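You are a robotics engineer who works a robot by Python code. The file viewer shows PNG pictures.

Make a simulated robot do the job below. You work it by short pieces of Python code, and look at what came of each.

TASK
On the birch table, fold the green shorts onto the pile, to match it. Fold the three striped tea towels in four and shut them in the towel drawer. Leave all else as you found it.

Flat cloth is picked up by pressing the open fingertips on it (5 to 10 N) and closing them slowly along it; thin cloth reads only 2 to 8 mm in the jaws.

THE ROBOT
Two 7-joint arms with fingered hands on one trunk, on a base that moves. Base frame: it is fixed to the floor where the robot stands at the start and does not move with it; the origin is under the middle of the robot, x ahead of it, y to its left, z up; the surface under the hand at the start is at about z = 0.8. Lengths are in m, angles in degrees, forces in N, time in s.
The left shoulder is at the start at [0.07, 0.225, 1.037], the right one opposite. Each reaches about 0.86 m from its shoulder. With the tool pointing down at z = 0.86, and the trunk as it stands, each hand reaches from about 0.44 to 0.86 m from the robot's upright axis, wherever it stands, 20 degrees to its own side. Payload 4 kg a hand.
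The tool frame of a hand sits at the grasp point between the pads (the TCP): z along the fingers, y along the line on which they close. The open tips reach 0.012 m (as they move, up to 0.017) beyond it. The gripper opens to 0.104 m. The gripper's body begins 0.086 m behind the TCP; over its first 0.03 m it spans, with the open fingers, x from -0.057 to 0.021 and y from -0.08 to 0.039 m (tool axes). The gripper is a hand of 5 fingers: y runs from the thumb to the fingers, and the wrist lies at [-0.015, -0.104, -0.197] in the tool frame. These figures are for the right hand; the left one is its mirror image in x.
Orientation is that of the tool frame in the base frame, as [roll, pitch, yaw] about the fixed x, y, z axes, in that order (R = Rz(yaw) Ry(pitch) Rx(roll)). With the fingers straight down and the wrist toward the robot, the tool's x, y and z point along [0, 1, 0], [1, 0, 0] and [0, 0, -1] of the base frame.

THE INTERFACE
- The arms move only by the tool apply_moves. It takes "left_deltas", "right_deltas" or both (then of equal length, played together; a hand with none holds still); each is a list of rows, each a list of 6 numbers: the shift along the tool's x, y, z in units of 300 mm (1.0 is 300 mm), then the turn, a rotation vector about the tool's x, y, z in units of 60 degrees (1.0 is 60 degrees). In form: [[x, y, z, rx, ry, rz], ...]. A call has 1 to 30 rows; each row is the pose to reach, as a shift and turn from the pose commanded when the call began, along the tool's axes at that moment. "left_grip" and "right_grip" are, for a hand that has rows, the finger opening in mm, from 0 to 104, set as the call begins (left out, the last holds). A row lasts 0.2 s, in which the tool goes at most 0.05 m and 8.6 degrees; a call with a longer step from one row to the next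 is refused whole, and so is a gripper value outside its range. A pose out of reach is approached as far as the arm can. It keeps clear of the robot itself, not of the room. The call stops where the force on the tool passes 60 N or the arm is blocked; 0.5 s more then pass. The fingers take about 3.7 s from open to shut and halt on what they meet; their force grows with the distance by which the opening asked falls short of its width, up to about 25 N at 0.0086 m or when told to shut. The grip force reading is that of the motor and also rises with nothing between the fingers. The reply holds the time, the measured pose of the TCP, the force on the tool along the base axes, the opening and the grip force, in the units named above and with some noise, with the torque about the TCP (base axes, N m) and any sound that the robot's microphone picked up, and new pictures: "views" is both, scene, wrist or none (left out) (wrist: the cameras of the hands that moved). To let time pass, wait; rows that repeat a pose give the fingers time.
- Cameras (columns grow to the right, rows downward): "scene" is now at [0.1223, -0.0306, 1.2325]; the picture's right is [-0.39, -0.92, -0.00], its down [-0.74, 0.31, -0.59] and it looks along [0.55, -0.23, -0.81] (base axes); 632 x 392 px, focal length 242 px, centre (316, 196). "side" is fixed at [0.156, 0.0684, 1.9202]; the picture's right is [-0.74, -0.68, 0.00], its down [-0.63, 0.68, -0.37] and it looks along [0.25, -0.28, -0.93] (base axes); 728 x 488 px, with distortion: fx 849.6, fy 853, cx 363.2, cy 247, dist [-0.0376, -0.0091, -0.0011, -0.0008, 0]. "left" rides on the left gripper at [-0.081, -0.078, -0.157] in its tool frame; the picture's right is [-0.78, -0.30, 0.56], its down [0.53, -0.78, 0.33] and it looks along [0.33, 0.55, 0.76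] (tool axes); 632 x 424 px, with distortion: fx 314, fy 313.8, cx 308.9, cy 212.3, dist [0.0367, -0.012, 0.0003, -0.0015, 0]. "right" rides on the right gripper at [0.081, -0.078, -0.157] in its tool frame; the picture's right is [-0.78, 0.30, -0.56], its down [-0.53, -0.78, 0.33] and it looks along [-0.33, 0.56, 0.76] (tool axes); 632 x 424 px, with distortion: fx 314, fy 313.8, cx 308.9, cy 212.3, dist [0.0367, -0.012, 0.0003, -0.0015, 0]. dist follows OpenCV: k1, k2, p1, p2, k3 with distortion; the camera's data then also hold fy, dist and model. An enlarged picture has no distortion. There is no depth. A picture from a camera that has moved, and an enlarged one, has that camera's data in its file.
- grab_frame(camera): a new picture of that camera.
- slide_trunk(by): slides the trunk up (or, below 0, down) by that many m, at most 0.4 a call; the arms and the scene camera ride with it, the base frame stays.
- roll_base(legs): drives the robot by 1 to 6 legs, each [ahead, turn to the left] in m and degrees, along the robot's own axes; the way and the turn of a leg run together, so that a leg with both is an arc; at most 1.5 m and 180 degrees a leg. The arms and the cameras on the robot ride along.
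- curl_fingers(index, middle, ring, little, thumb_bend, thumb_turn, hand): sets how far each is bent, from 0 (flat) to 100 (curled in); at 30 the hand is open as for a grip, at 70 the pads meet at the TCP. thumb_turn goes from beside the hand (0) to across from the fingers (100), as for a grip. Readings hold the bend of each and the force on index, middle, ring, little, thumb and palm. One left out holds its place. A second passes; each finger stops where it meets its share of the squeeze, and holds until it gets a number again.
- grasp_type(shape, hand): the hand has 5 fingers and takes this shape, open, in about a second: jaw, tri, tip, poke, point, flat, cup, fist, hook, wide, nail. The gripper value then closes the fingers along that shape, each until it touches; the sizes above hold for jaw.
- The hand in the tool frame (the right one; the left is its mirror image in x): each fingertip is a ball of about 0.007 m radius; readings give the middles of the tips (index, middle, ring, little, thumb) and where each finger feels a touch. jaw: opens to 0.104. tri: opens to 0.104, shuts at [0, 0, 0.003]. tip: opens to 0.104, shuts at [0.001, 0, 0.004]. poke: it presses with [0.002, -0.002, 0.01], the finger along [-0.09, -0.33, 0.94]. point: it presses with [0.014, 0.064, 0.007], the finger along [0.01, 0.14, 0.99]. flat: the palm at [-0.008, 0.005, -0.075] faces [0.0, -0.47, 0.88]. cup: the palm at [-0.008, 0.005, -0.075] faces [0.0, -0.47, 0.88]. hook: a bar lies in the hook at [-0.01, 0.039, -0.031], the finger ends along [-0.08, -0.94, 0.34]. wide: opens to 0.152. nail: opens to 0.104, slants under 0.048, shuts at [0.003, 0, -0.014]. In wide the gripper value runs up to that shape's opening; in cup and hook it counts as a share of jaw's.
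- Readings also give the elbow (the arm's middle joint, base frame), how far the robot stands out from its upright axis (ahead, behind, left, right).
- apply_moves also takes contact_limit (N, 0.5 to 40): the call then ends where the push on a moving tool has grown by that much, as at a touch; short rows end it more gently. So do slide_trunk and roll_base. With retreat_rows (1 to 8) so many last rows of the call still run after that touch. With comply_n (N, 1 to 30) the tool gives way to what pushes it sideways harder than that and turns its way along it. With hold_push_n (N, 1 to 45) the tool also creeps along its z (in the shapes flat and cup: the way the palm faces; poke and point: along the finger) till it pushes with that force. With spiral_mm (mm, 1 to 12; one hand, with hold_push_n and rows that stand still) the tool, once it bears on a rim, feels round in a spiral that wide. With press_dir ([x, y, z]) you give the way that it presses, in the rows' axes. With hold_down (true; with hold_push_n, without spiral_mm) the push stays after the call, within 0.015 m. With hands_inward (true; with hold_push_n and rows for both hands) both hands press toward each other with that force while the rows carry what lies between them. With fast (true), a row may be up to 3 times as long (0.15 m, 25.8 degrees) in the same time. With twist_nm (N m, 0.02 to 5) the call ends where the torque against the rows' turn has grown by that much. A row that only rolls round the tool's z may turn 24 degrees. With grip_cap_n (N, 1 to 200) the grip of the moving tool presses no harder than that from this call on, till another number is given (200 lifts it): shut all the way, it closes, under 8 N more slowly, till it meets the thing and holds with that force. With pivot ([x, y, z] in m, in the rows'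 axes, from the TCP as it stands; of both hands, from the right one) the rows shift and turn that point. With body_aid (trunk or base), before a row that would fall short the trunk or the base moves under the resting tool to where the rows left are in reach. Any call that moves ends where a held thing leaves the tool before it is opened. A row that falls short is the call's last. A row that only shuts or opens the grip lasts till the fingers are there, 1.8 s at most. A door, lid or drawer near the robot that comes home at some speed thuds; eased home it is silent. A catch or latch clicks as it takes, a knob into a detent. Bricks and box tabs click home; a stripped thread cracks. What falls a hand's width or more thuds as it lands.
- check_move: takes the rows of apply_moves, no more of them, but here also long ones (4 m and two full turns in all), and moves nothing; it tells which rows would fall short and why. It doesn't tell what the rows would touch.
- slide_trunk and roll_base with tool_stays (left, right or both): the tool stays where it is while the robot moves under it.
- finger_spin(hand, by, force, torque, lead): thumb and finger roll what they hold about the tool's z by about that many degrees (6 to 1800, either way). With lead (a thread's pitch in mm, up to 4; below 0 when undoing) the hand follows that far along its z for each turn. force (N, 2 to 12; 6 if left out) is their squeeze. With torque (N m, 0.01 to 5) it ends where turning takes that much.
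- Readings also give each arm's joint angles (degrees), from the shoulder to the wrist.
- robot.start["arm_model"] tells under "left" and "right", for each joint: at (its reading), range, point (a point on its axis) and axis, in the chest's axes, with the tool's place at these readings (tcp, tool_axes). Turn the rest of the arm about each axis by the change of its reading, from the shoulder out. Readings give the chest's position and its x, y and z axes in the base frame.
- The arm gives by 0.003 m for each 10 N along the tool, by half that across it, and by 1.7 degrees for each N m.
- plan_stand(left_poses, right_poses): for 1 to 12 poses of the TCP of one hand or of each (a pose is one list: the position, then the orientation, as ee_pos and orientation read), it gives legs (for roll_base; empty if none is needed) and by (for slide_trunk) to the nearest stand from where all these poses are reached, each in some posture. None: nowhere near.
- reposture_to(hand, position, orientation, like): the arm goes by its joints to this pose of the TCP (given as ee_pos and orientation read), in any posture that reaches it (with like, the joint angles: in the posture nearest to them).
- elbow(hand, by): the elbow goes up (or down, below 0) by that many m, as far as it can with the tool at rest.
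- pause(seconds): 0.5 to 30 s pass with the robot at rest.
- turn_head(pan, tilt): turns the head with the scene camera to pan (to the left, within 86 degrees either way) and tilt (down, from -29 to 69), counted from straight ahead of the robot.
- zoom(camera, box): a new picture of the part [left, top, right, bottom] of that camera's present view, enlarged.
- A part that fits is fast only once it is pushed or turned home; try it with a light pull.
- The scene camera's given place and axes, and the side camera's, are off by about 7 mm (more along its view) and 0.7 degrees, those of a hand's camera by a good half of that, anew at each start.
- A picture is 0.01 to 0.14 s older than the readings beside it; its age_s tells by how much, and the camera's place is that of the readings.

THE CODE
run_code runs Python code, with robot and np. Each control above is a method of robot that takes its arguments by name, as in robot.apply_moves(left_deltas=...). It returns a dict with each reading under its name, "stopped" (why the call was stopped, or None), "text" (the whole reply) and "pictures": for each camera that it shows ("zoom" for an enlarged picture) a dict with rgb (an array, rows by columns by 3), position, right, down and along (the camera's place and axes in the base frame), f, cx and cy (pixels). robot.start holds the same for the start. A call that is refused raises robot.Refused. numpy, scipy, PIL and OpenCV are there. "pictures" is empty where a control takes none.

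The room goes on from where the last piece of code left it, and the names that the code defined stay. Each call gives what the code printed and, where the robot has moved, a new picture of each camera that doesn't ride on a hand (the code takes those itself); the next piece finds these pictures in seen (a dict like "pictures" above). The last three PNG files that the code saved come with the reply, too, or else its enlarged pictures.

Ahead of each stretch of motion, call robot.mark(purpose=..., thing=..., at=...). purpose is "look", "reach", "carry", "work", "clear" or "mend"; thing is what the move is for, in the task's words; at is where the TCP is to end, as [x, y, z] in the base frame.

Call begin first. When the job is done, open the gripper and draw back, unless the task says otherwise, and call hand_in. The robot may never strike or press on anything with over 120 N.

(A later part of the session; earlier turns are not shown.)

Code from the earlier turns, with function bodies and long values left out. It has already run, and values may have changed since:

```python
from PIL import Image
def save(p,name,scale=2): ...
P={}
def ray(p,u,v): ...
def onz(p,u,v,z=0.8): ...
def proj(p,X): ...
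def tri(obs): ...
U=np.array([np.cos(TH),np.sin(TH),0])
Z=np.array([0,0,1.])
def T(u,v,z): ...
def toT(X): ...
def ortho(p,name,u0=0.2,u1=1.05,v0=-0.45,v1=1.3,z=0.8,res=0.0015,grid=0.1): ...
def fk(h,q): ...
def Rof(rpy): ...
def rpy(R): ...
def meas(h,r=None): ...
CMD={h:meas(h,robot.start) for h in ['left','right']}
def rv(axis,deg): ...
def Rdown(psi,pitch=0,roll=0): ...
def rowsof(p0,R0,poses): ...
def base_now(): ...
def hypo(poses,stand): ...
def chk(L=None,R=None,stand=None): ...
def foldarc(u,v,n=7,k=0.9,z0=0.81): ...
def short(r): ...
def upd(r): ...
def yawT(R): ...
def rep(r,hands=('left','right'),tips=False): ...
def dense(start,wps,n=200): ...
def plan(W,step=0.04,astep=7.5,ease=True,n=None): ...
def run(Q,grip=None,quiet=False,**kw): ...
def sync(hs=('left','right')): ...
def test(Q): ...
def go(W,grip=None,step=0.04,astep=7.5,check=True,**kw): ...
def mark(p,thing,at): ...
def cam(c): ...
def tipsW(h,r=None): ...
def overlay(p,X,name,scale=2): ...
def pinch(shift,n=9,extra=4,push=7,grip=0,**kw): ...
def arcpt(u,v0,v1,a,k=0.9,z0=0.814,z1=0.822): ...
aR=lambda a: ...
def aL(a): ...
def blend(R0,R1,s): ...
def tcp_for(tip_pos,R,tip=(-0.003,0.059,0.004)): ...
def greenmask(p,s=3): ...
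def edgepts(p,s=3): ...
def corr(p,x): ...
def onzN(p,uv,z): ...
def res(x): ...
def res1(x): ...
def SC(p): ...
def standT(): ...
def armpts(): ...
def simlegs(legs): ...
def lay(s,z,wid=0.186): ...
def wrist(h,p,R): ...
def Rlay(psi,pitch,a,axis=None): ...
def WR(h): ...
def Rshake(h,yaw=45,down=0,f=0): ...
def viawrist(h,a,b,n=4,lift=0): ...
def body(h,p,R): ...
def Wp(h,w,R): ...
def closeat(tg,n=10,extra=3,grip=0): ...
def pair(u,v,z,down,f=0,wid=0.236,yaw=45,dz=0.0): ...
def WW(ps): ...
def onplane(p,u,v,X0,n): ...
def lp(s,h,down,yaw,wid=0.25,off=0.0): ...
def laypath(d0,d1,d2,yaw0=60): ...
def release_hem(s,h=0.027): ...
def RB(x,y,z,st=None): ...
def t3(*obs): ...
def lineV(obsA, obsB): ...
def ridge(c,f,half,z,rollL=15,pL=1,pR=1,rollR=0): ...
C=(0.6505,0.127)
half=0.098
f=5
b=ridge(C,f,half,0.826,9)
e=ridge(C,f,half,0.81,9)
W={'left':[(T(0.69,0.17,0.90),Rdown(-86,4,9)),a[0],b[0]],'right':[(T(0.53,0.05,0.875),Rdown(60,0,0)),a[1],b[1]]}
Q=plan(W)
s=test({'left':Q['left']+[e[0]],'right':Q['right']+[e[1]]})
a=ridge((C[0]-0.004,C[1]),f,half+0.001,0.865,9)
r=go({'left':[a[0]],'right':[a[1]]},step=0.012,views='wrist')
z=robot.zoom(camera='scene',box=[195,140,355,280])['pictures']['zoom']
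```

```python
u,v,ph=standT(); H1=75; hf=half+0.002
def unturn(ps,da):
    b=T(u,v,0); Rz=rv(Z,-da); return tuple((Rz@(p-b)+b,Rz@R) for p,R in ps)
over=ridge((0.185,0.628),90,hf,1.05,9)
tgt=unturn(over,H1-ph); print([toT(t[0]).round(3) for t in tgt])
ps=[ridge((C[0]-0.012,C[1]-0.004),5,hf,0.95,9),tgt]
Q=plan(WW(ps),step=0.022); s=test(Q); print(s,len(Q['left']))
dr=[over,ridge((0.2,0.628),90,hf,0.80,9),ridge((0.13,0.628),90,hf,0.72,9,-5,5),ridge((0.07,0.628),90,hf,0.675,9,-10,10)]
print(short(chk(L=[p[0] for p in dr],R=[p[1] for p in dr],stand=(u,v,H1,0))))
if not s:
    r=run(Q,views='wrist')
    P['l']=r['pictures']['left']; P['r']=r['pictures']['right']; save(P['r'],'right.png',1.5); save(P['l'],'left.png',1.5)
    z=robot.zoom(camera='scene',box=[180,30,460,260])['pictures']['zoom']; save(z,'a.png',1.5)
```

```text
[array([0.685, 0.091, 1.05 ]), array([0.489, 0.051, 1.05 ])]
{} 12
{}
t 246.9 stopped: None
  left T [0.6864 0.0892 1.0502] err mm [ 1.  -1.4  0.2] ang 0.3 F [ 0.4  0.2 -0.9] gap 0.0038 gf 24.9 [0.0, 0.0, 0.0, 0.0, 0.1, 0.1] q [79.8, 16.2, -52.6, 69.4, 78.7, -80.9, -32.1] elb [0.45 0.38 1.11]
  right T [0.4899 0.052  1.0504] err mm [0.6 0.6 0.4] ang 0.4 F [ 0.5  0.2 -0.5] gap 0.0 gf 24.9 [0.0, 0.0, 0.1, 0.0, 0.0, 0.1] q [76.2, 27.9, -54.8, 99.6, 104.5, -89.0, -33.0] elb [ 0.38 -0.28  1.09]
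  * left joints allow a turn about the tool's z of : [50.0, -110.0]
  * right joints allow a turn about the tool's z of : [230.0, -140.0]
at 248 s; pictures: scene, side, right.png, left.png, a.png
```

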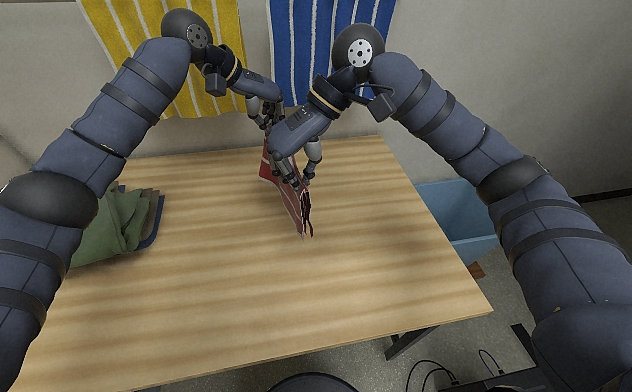

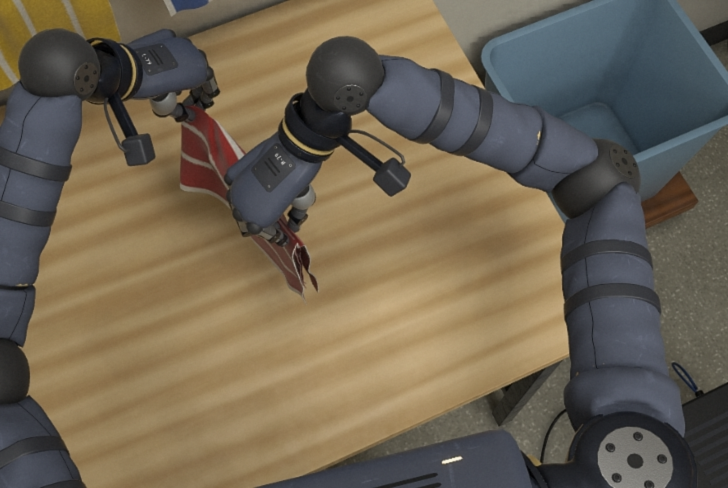

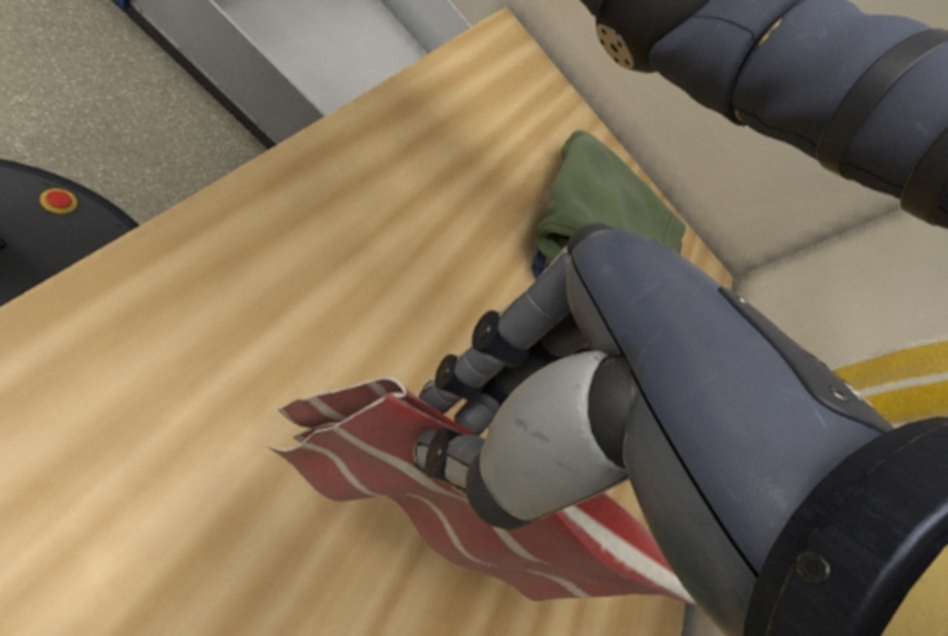

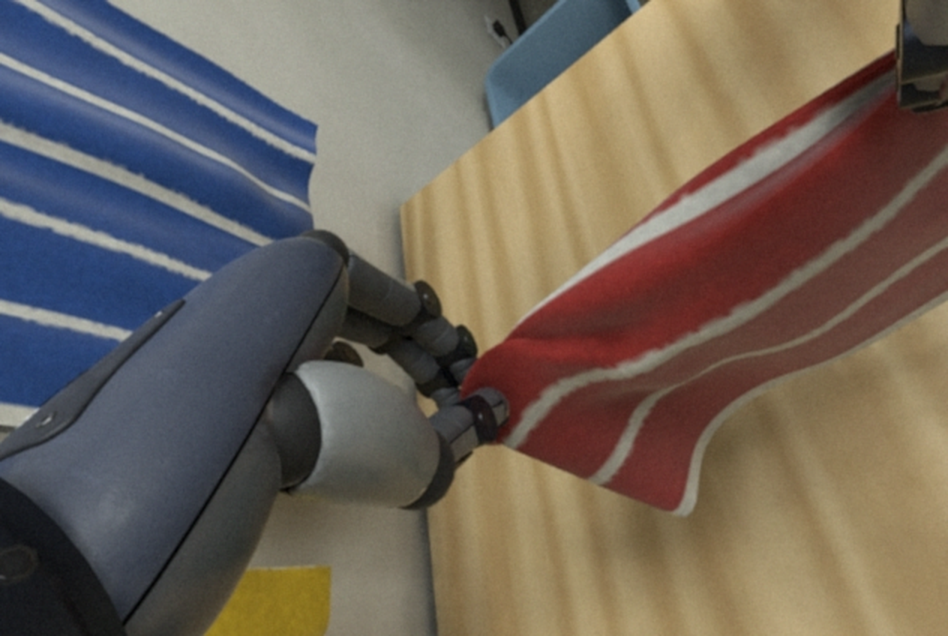

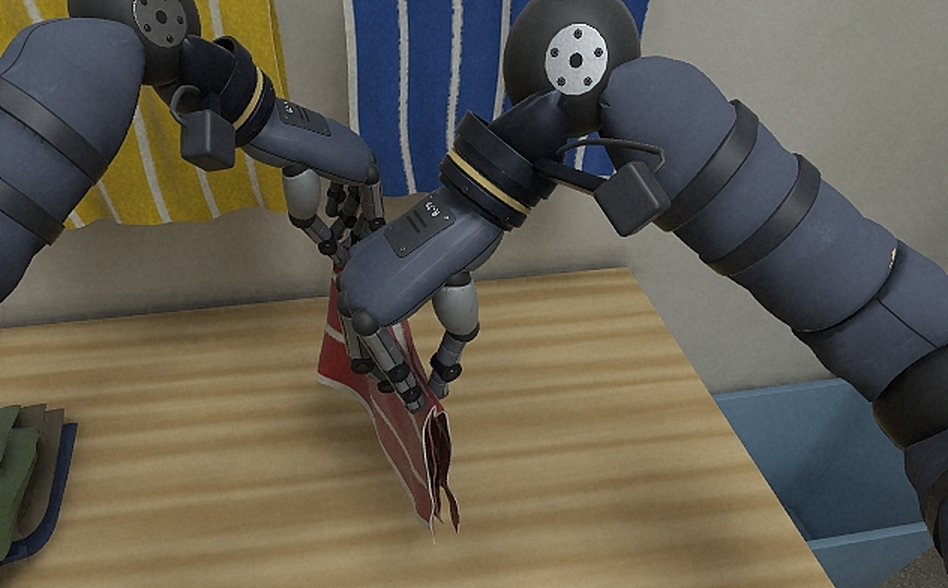

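```python
zs=SC(z)
print(t3((zs,1.5,319,378),(P['l'],1.5,688,512)),t3((zs,1.5,433,543),(P['r'],1.5,279,410)),t3((zs,1.5,457,532),(P['r'],1.5,272,449)))
legs=[[0,H1-ph]]; print(simlegs(legs))
mark('carry','red striped tea towel',T(0.07,0.53,0.68))
r=upd(robot.roll_base(legs=legs)); sync(); rep(r); print(standT())
P['l']=cam('left'); P['r']=cam('right'); save(P['r'],'right.png',1.5); save(P['l'],'left.png',1.5)
```

```text
(array([0.6599, 0.1366, 0.9212]), array([0.0004, 0.0004])) (array([0.4466, 0.0498, 0.9168]), array([0.0024, 0.0024])) (array([0.4573, 0.0297, 0.913 ]), array([0.0001, 0.0001]))
{'end': array([ 0.047,  0.104, 75.   ]), 'maxv': np.float64(0.793), 'maxu': np.float64(0.755), 'base_maxu': np.float64(0.047), 'base_minv': np.float64(0.104)}
t 252.0 stopped: None
  left T [0.1723 0.7368 1.0493] err mm [ 0.8  0.1 -0.3] ang 0.0 F [-0.2 -2.3  0.6] gap 0.0038 gf 24.9 [0.2, 0.0, 0.1, 0.1, 0.1, 0.1] q [79.7, 16.2, -52.6, 69.8, 78.4, -80.9, -31.5] elb [-0.16  0.55  1.11]
  right T [0.1738 0.5381 1.0505] err mm [ 0.5 -0.1 -0.5] ang 0.0 F [-0.7  1.3  0.1] gap 0.0 gf 24.8 [0.0, 0.0, 0.0, 0.0, 0.0, 0.1] q [76.3, 27.7, -54.8, 99.7, 104.2, -89.0, -32.9] elb [0.48 0.37 1.1 ]
(np.float64(0.04097428260009398), np.float64(0.10447850575791959), np.float64(76.2))
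at 252 s; pictures: scene, side, right.png, left.png
```

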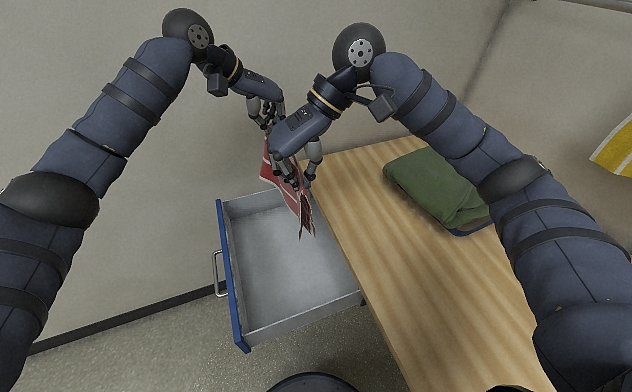

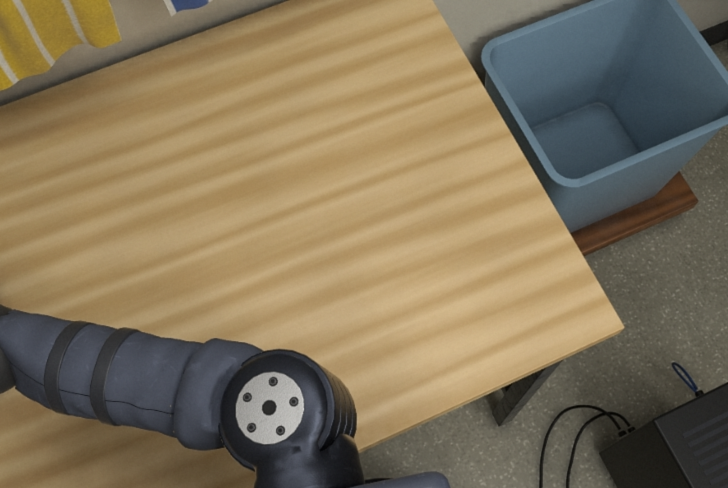

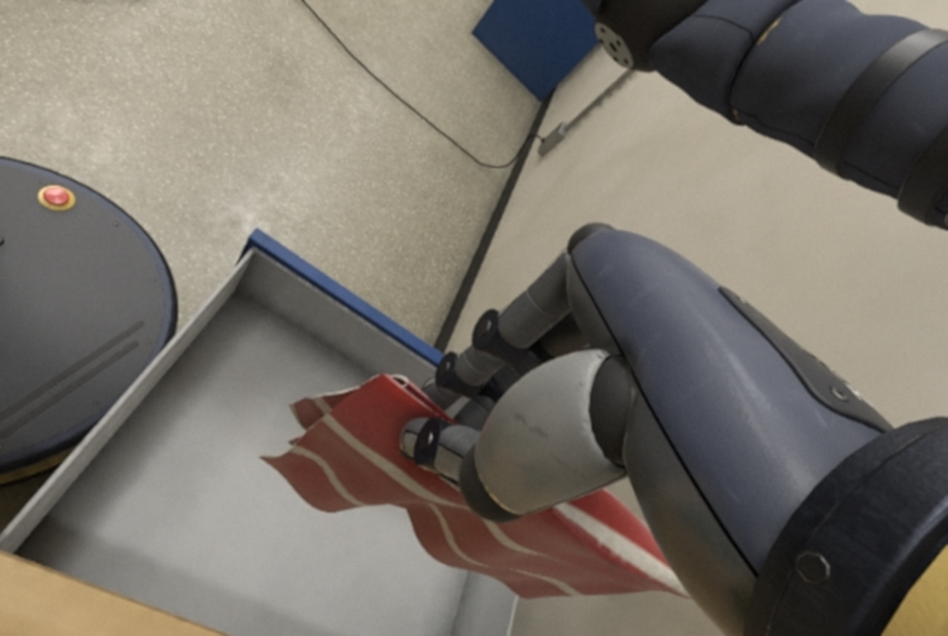

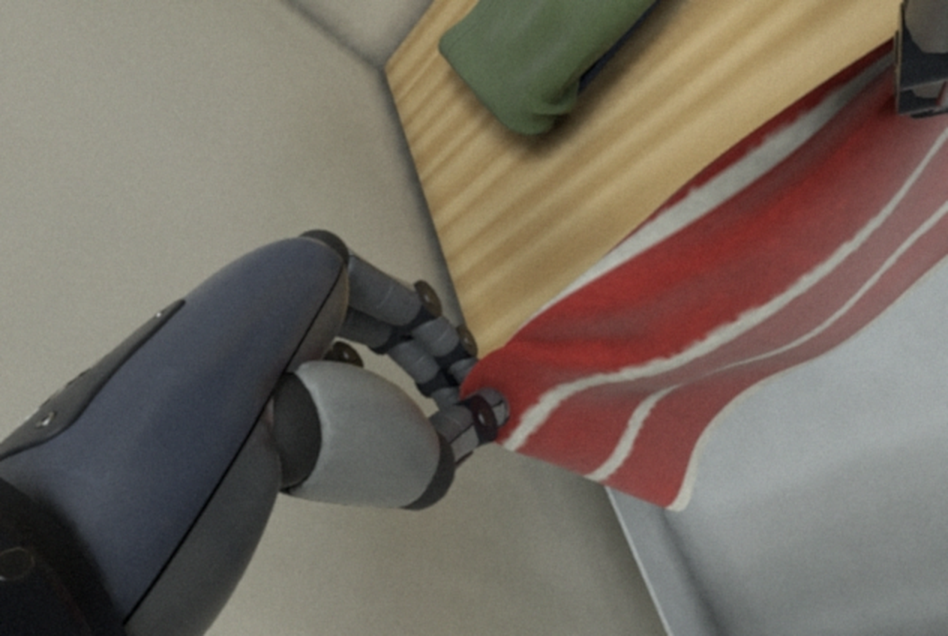

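```python
z=robot.zoom(camera='scene',box=[190,170,390,360])['pictures']['zoom']; zs=SC(z); save(z,'a.png',2)
zr=robot.zoom(camera='right',box=[110,130,290,260])['pictures']['zoom']; save(zr,'b.png',2)
```

```text
at 255 s; pictures: a.png, b.png
```

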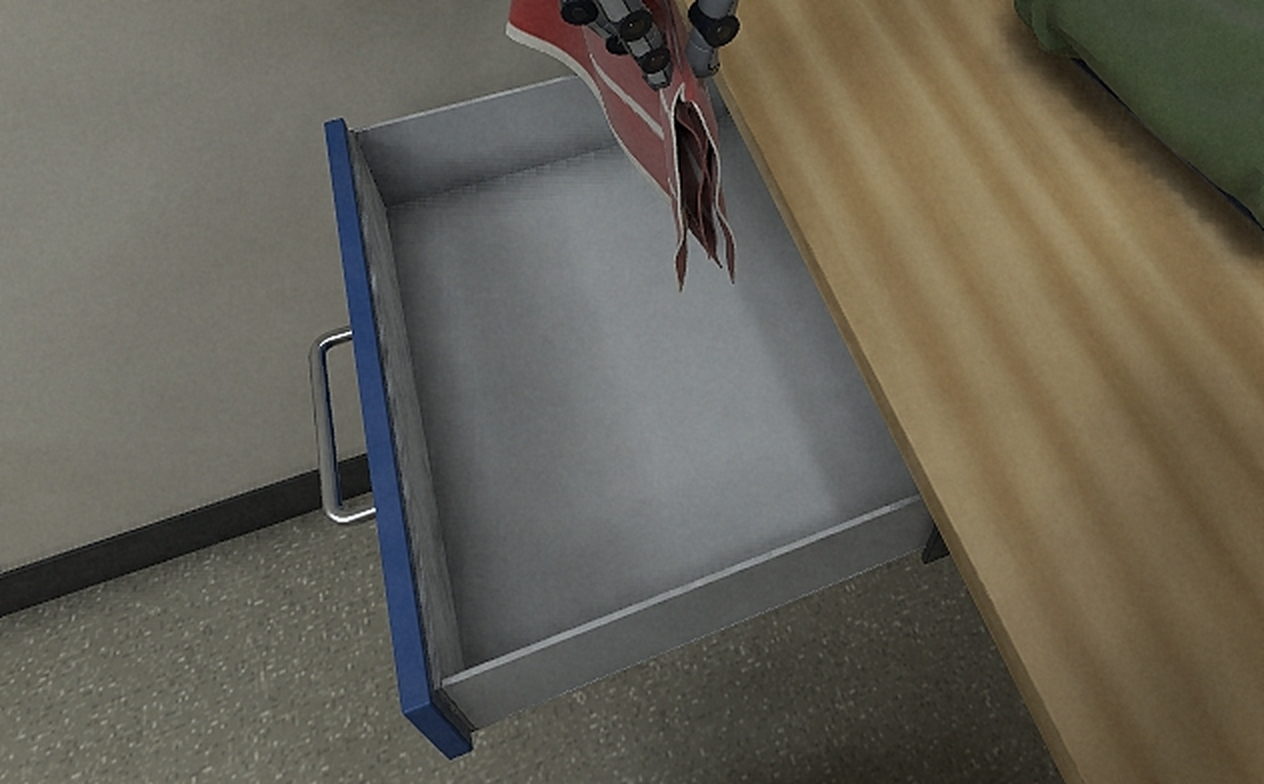

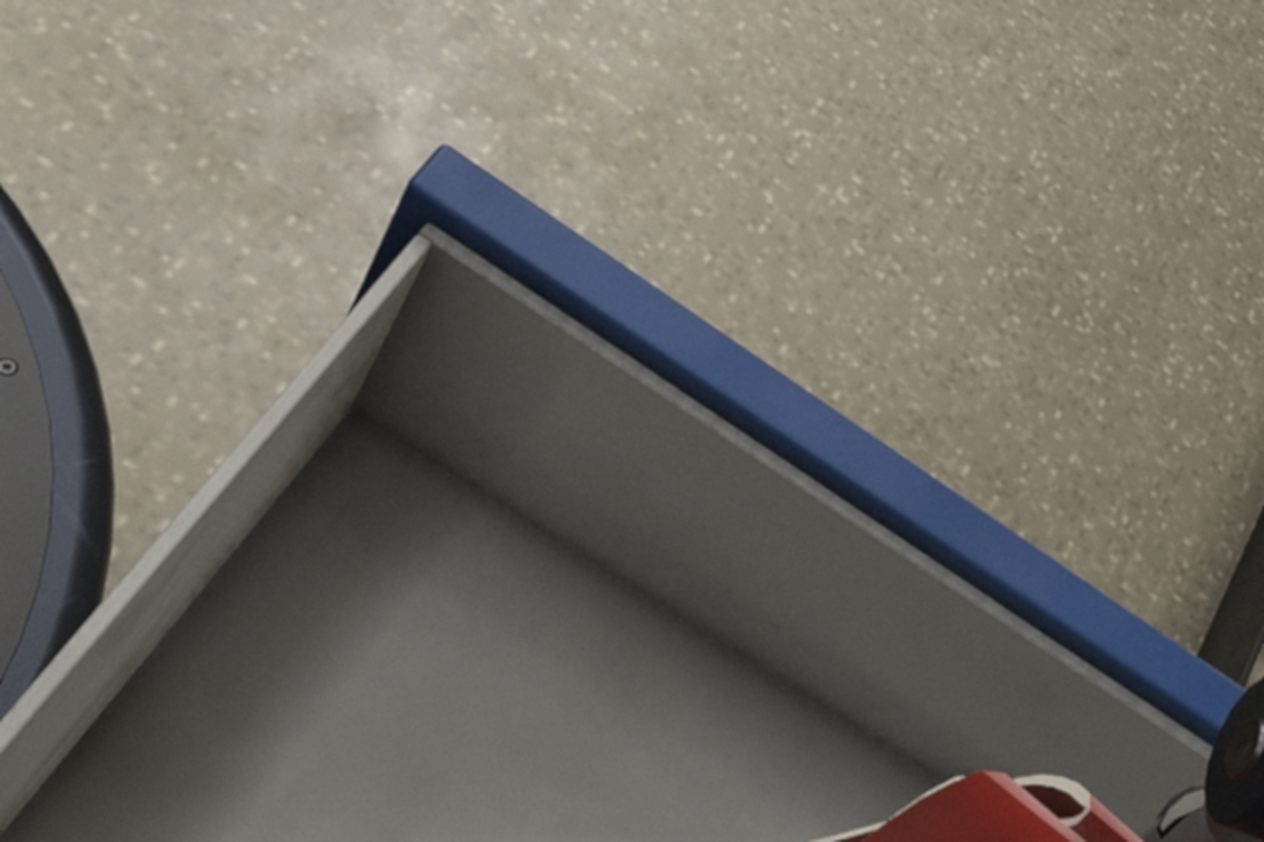

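```python
print('panel top outer',t3((zs,2,404,711),(zr,2,445,146)),'inner',t3((zs,2,431,701),(zr,2,410,183)),'rim',t3((zs,2,446,682),(zr,2,429,242)))
X=T(*t3((zs,2,446,682),(zr,2,429,242))[0])
print('floor',toT(onplane(zr,352/2,414/2,X,U)).round(3), toT(onplane(zr,930/2,770/2,X,U)).round(3))
for z0 in (0.745,0.755,0.765): print('far rim',toT(onz(zs,358/2,131/2,z0)).round(3),toT(onz(P['l'],640/1.5,565/1.5,z0)).round(3), toT(onz(P['r'],515/1.5,600/1.5,z0)).round(3))
```

```text
panel top outer (array([-0.0234,  0.4029,  0.7667]), array([0.0026, 0.0026])) inner (array([-0.0096,  0.4024,  0.7672]), array([0.0025, 0.0025])) rim (array([-0.0029,  0.4117,  0.7592]), array([0.0013, 0.0013]))
floor [-0.003  0.413  0.657] [-0.003  0.6    0.657]
far rim [-0.002  0.84   0.745] [0.112 0.836 0.745] [0.175 0.833 0.745]
far rim [-0.001  0.831  0.755] [0.112 0.831 0.755] [0.177 0.825 0.755]
far rim [0.001 0.821 0.765] [0.112 0.827 0.765] [0.178 0.817 0.765]
at 255 s; pictures: none, as the robot has not moved
```

```python
def drawerpath(zf,hf,cv=0.628,u1=0.078):
    return [ridge((u1+0.135,cv),90,hf,zf+0.185,9),ridge((u1+0.118,cv),90,hf,zf+0.135,9),ridge((u1+0.075,cv),90,hf,zf+0.098,9,-2,0),ridge((u1+0.028,cv),90,hf,zf+0.052,9,-5,-2),ridge((u1,cv),90,hf,zf+0.024,9,-6,-4)]
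dp=drawerpath(0.655,hf)
Q1=plan(WW(dp[:1]),step=0.035,ease=False)
keep=dict(CMD); CMD['left'],CMD['right']=dp[0]
Q2=plan(WW(dp[1:]),step=0.018); CMD.update(keep)
Q2={h:Q2[h] for h in Q2}
Q={h:Q1[h]+Q2[h] for h in Q1}; s=test(Q); print(s,len(Q['left']))
if not s:
    r=run(Q,views='wrist')
    P['l']=r['pictures']['left']; P['r']=r['pictures']['right']; save(P['r'],'right.png',1.5); save(P['l'],'left.png',1.5)
    z=robot.zoom(camera='scene',box=[190,170,390,360])['pictures']['zoom']; save(z,'a.png',1.5)
```

```text
{} 21
t 259.2 stopped: None
  left T [0.0793 0.7272 0.6802] err mm [ 1.3 -0.8  1.2] ang 0.3 F [ 0.9 -2.   2.4] gap 0.0038 gf 25.1 [0.1, 0.1, 0.0, 0.0, 0.0, 0.0] q [48.0, 21.6, -59.7, 59.7, 71.7, -53.7, -57.5] elb [-0.21  0.49  0.95]
  right T [0.0785 0.5274 0.6785] err mm [ 0.5 -0.6 -0.5] ang 0.4 F [0.7 3.3 1.5] gap 0.0 gf 25.2 [0.0, 0.0, 0.0, 0.1, 0.0, 0.0] q [44.3, 14.3, -75.0, 80.8, 71.0, -60.2, -48.8] elb [0.39 0.33 0.93]
  * left joints allow a turn about the tool's z of : [40.0, -90.0]
  * right joints allow a turn about the tool's z of : [120.0, -90.0]
at 259 s; pictures: scene, side, right.png, left.png, a.png
```

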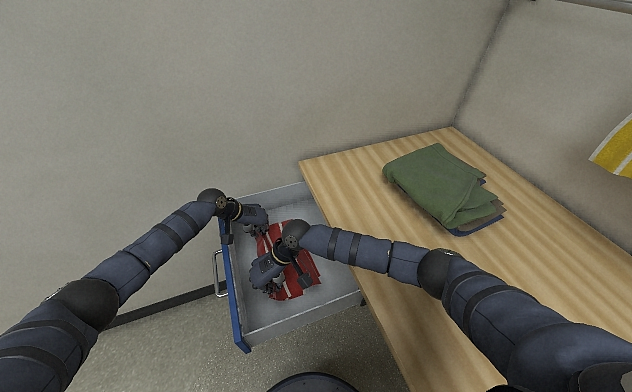

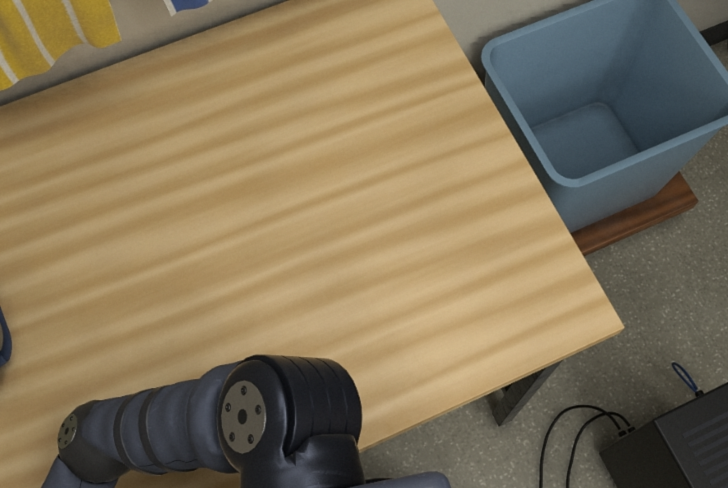

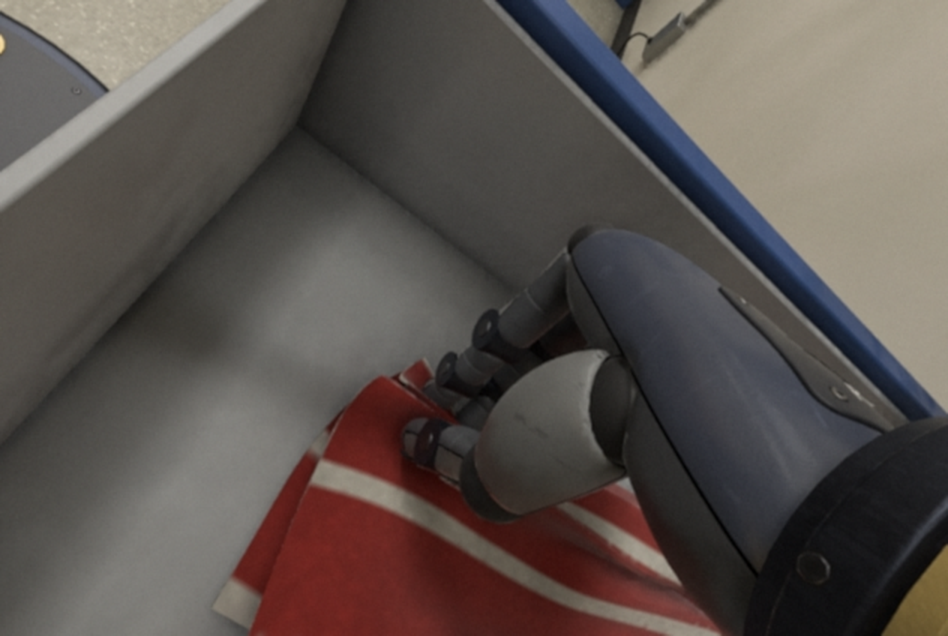

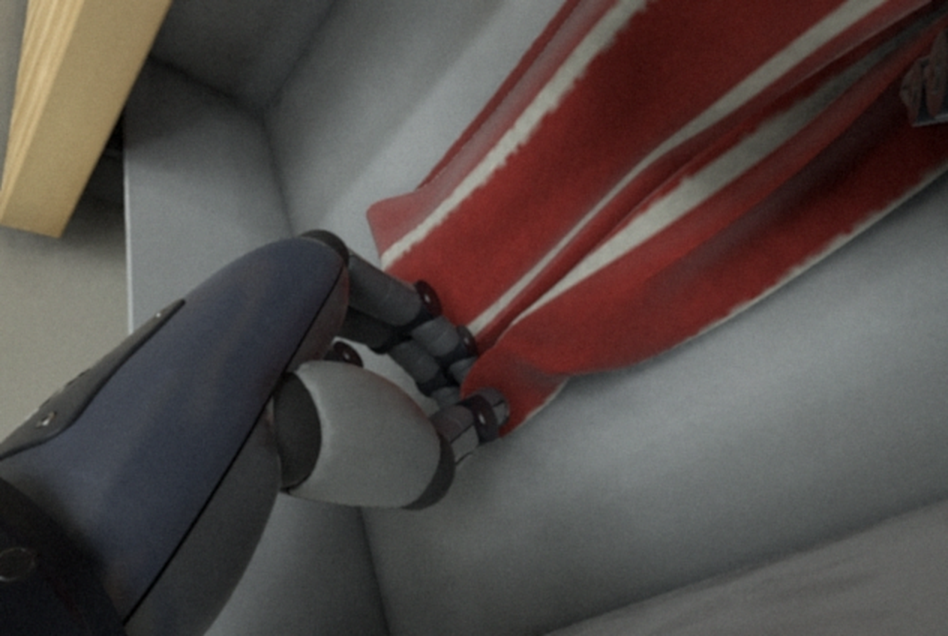

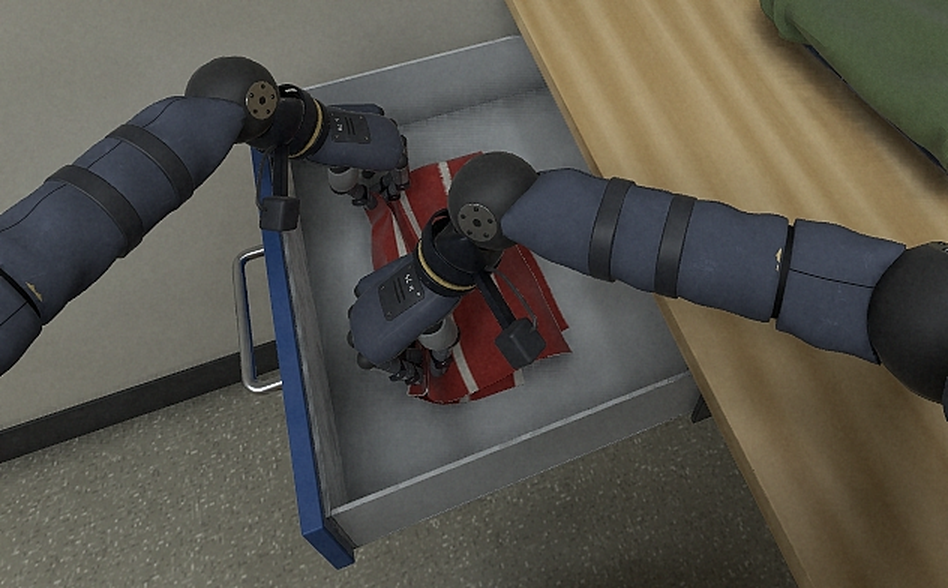

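```python
u,v,ph=standT()
def drawer_release(zf,hf,cv=0.628,u1=0.078):
    a=ridge((u1-0.014,cv),90,hf,zf+0.030,9,-8,-2)
    Q={k:[(CMD[k][0]+(a[i][0]-CMD[k][0])*min(1,(j+1)/5),blend(CMD[k][1],a[i][1],(j+1)/5)) for j in range(6)] for i,k in enumerate(['left','right'])}
    return Q
Qr=drawer_release(0.655,hf)
up=[ridge((0.058,0.628),90,hf,0.715,9,-9,-2),ridge((0.07,0.62),90,hf,0.80,9,-5,0)]
L=[p[0] for p in up]+[(RB(0.57,0.12,0.90),Rdown(ph-50,5,5)),(RB(0.52,0.17,0.97),Rdown(ph,15))]
Rr=[p[1] for p in up]+[(RB(0.46,-0.11,0.90),Rdown(ph+50,5,0)),(RB(0.52,-0.17,0.97),Rdown(ph,15))]
keep=dict(CMD); CMD['left'],CMD['right']=Qr['left'][-1],Qr['right'][-1]
Q2=plan({'left':L,'right':Rr},step=0.03); CMD.update(keep)
s=test({h:Qr[h]+Q2[h] for h in Qr}); print(s,len(Q2['left']))
if not s:
    mark('clear','red striped tea towel',L[-1][0])
    r=run(Qr,{'left':28,'right':28},quiet=True); print(r['stopped'],r['left_finger_gap'],r['right_finger_gap'])
    r=run({h:Q2[h][:7] for h in Q2},views='wrist')
    P['l']=r['pictures']['left']; P['r']=r['pictures']['right']; save(P['r'],'right.png',1.5); save(P['l'],'left.png',1.5)
    z=robot.zoom(camera='scene',box=[190,170,390,360])['pictures']['zoom']; save(z,'a.png',1.5)
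```

```text
{} 20
None 0.0291 0.0282
t 262.6 stopped: None
  left T [0.0697 0.7094 0.8424] err mm [ 0.9 -0.4 -0.3] ang 0.3 F [-0.4 -0.2 -0.7] gap 0.0291 gf 0.0 [0.1, 0.0, 0.1, 0.1, 0.1, 0.0] q [53.9, 34.3, -55.4, 88.6, 69.4, -64.5, -29.2] elb [-0.27  0.5   1.  ]
  right T [0.1222 0.5198 0.8429] err mm [ 0.7 -0.8  0.2] ang 0.3 F [-0.1 -0.4 -0.4] gap 0.0282 gf 0.0 [0.0, 0.0, 0.0, 0.1, 0.0, 0.1] q [49.6, 29.1, -63.9, 111.1, 67.9, -66.8, -16.1] elb [0.47 0.31 0.97]
  * left joints allow a turn about the tool's z of : [140.0, -130.0]
  * right joints allow a turn about the tool's z of : [90.0, -170.0]
at 263 s; pictures: scene, side, right.png, left.png, a.png
```

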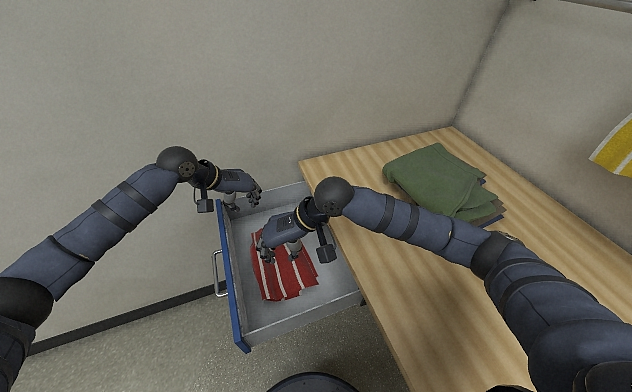

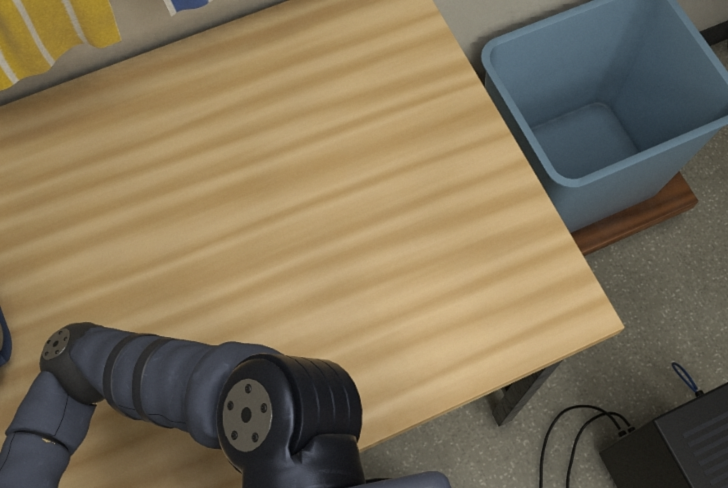

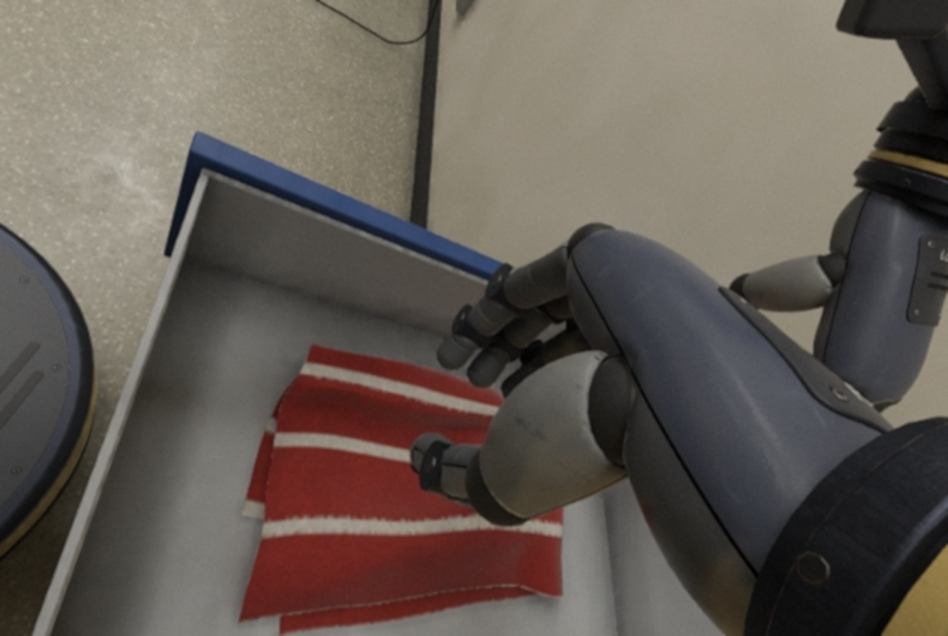

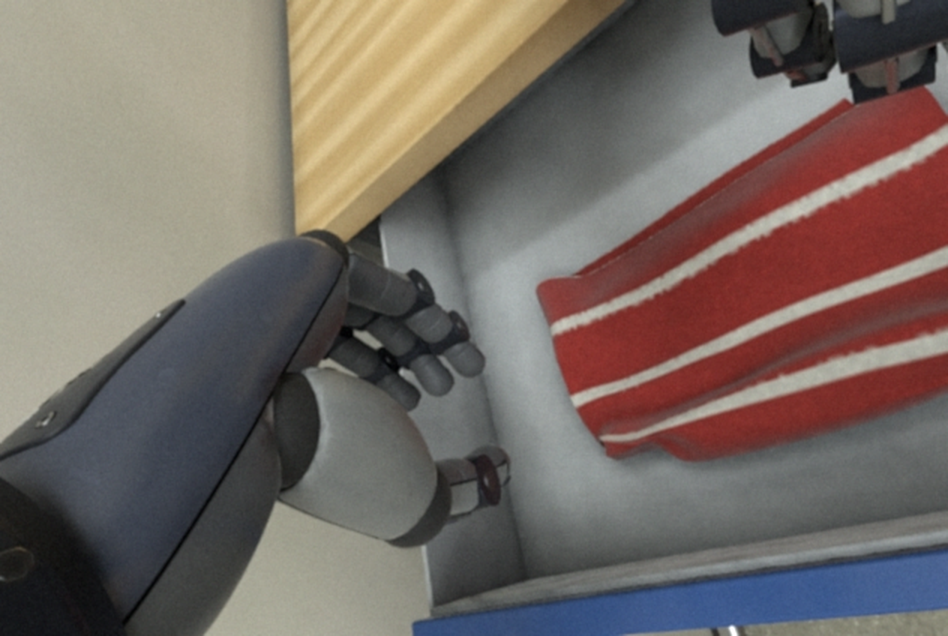

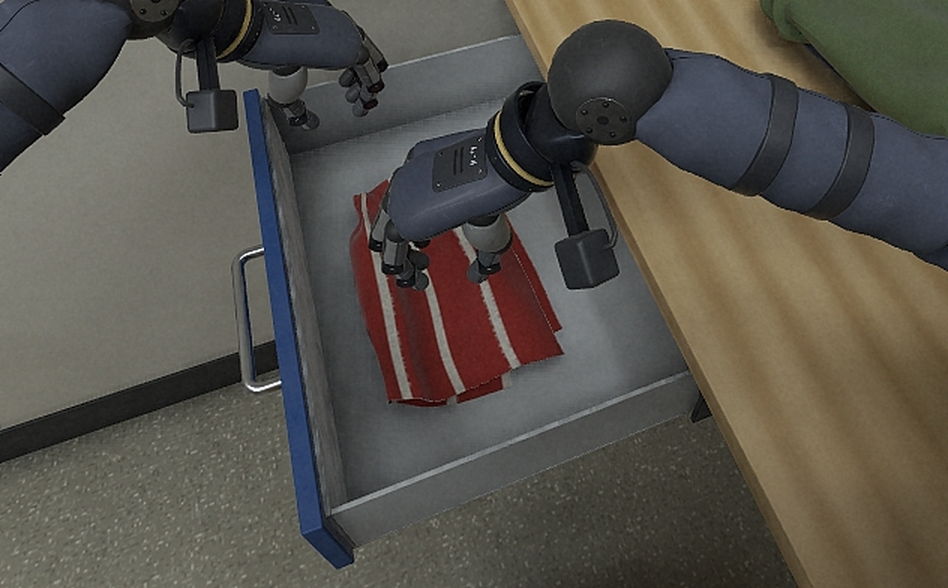

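```python
kw=dict(u0=-0.02,u1=0.28,v0=0.42,v1=0.82,z=0.662,res=0.0007,grid=0.05)
a=ortho(SC(z),None,**kw); b=ortho(P['r'],None,**kw); c=ortho(P['l'],None,**kw)
Image.fromarray(np.vstack([np.hstack([a,b]),np.hstack([c,c*0])])).save('o.png')
```

```text
at 263 s; pictures: o.png
```

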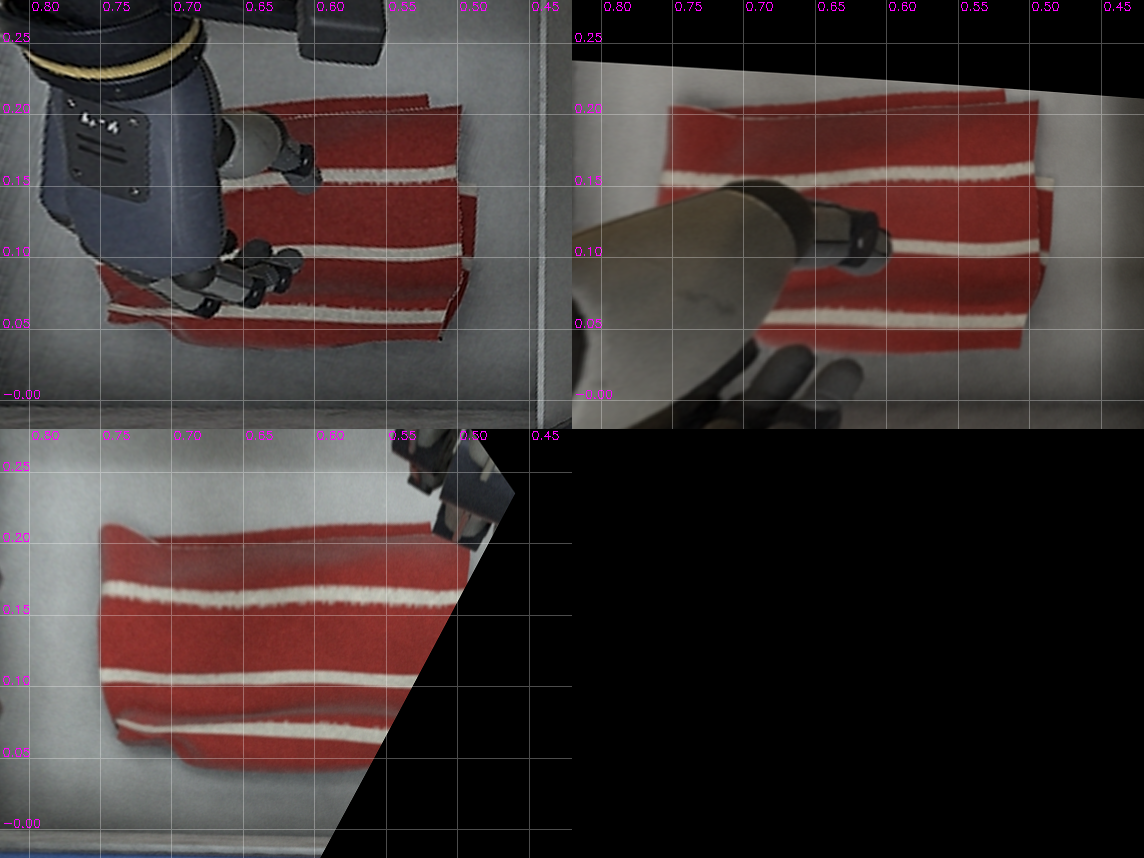

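```python
zf=0.655
def tailp(uu,h,pit=0,duL=-0.007,psR=15,rR=4):
    return (T(uu+duL,0.73,zf+h),Rdown(0,pit,9)),(T(uu,0.545,zf+h),Rdown(psR,pit,rR))
for psR in (10,20,30):
    a=tailp(0.19,0.11,psR=psR); b=tailp(0.1995,0.026,psR=psR)
    L=[(T(0.10,0.72,0.83),Rdown(0,0,9)),(T(0.15,0.73,0.80),Rdown(0,0,9)),a[0],b[0]]
    Rr=[(T(0.16,0.52,0.85),Rdown(100,0,0)),(T(0.18,0.53,0.81),Rdown(psR+15,0,4)),a[1],b[1]]
    rest=[tailp(0.19,0.01,psR=psR),tailp(0.16,0.07,psR=psR),tailp(0.07,0.15,psR=psR),tailp(0.02,0.13,-5,psR=psR),tailp(0.128,0.024,-15,psR=psR)]
    Q=plan({'left':L+[p[0] for p in rest],'right':Rr+[p[1] for p in rest]})
    print(psR,len(Q['left']),test(Q)); print(body('left',*b[0]),body('right',*b[1]))
```

```text
10 35 {}
{'tcp': array([0.19, 0.73, 0.68]), 'wr': array([0.09, 0.71, 0.88]), 'cam': array([0.11, 0.63, 0.82]), 'kn': array([0.24, 0.74, 0.74])} {'tcp': array([0.2 , 0.55, 0.68]), 'wr': array([0.1 , 0.5 , 0.88]), 'cam': array([0.11, 0.6 , 0.84]), 'kn': array([0.25, 0.53, 0.74])}
20 34 {}
{'tcp': array([0.19, 0.73, 0.68]), 'wr': array([0.09, 0.71, 0.88]), 'cam': array([0.11, 0.63, 0.82]), 'kn': array([0.24, 0.74, 0.74])} {'tcp': array([0.2 , 0.55, 0.68]), 'wr': array([0.11, 0.48, 0.88]), 'cam': array([0.1 , 0.58, 0.84]), 'kn': array([0.25, 0.54, 0.74])}
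30 32 {}
{'tcp': array([0.19, 0.73, 0.68]), 'wr': array([0.09, 0.71, 0.88]), 'cam': array([0.11, 0.63, 0.82]), 'kn': array([0.24, 0.74, 0.74])} {'tcp': array([0.2 , 0.55, 0.68]), 'wr': array([0.12, 0.47, 0.88]), 'cam': array([0.1 , 0.57, 0.84]), 'kn': array([0.25, 0.55, 0.74])}
at 263 s; pictures: scene, side
```

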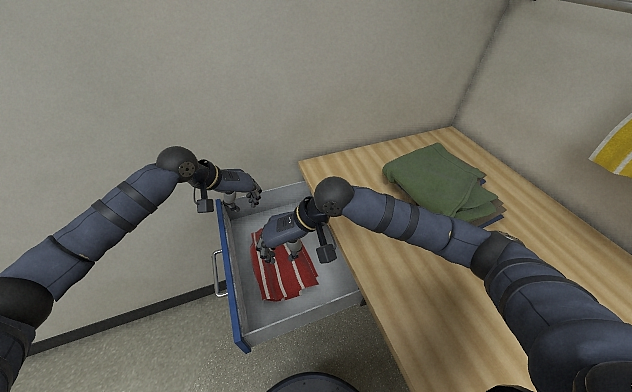

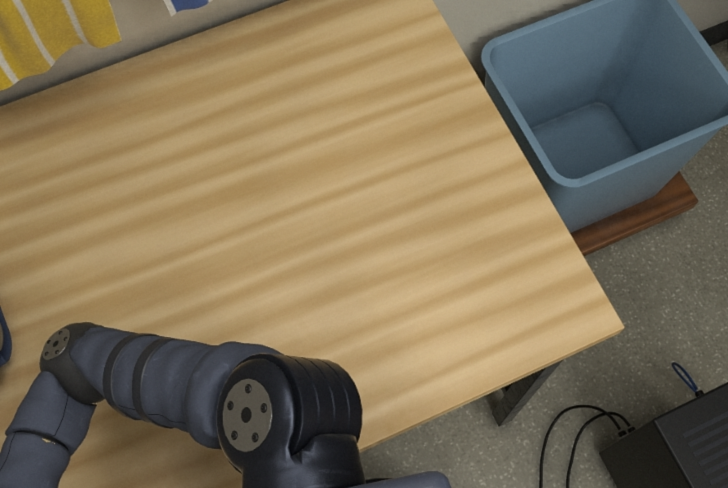

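```python
psR=20
a=tailp(0.186,0.11,psR=psR); b=tailp(0.1995,0.026,psR=psR); m=tailp(0.197,0.055,psR=psR)
L=[(T(0.10,0.725,0.835),Rdown(0,0,9)),(T(0.15,0.73,0.80),Rdown(0,0,9)),a[0],m[0],b[0]]
Rr=[(T(0.15,0.52,0.85),Rdown(100,0,0)),(T(0.175,0.53,0.81),Rdown(psR+15,0,4)),a[1],m[1],b[1]]
mark('mend','red striped tea towel',b[1][0])
r=go({'left':L,'right':Rr},{'left':35,'right':35},step=0.025,astep=8)
if r is not None and not r['stopped']:
    r=run({h:[CMD[h]]*7 for h in ('left','right')},hold_push_n=8,views='wrist',quiet=True); rep(r,tips=True)
    P['l']=r['pictures']['left']; P['r']=r['pictures']['right']; save(P['r'],'right.png',1.5); save(P['l'],'left.png',1.5)
    z=robot.zoom(camera='scene',box=[190,170,390,360])['pictures']['zoom']; save(z,'a.png',1.5)
```

```text
t 266.1 stopped: stopped in row 16 (right hand): the arm was blocked; the commanded pose is now the measured one
  left T [0.1321 0.7268 0.8157] err mm [-60.4  -3.2 134.7] ang 0.4 F [ 0.4 -0.1  0.1] gap 0.0346 gf 0.0 [0.1, 0.1, 0.0, 0.0, 0.0, 0.1] q [56.1, 22.7, -57.1, 72.3, 73.1, -62.0, -44.6] elb [-0.21  0.51  0.99]
  right T [0.172  0.5296 0.8362] err mm [-27.5 -15.4 155.2] ang 33.1 F [-0.4 -0.3 -1. ] gap 0.0342 gf 0.0 [0.1, 0.0, 0.0, 0.1, 0.0, 0.1] q [24.8, 5.9, -51.9, 118.0, -14.2, -114.9, 68.0] elb [0.33 0.26 0.86]
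  * left joints allow a turn about the tool's z of : [60.0, -170.0]
  * right joints allow a turn about the tool's z of : [0.0, -280.0]
  * the right forearm leant on something, up to 151 N : 
  * hardest press of base, trunk or arm so far : 115 N
  * stops so far : 1
  * stopped in row 16 (right hand) : the arm was blocked; the commanded pose is now the measured one
at 266 s; hardest press of base, trunk or arm so far: 115 N; pictures: scene, side
```

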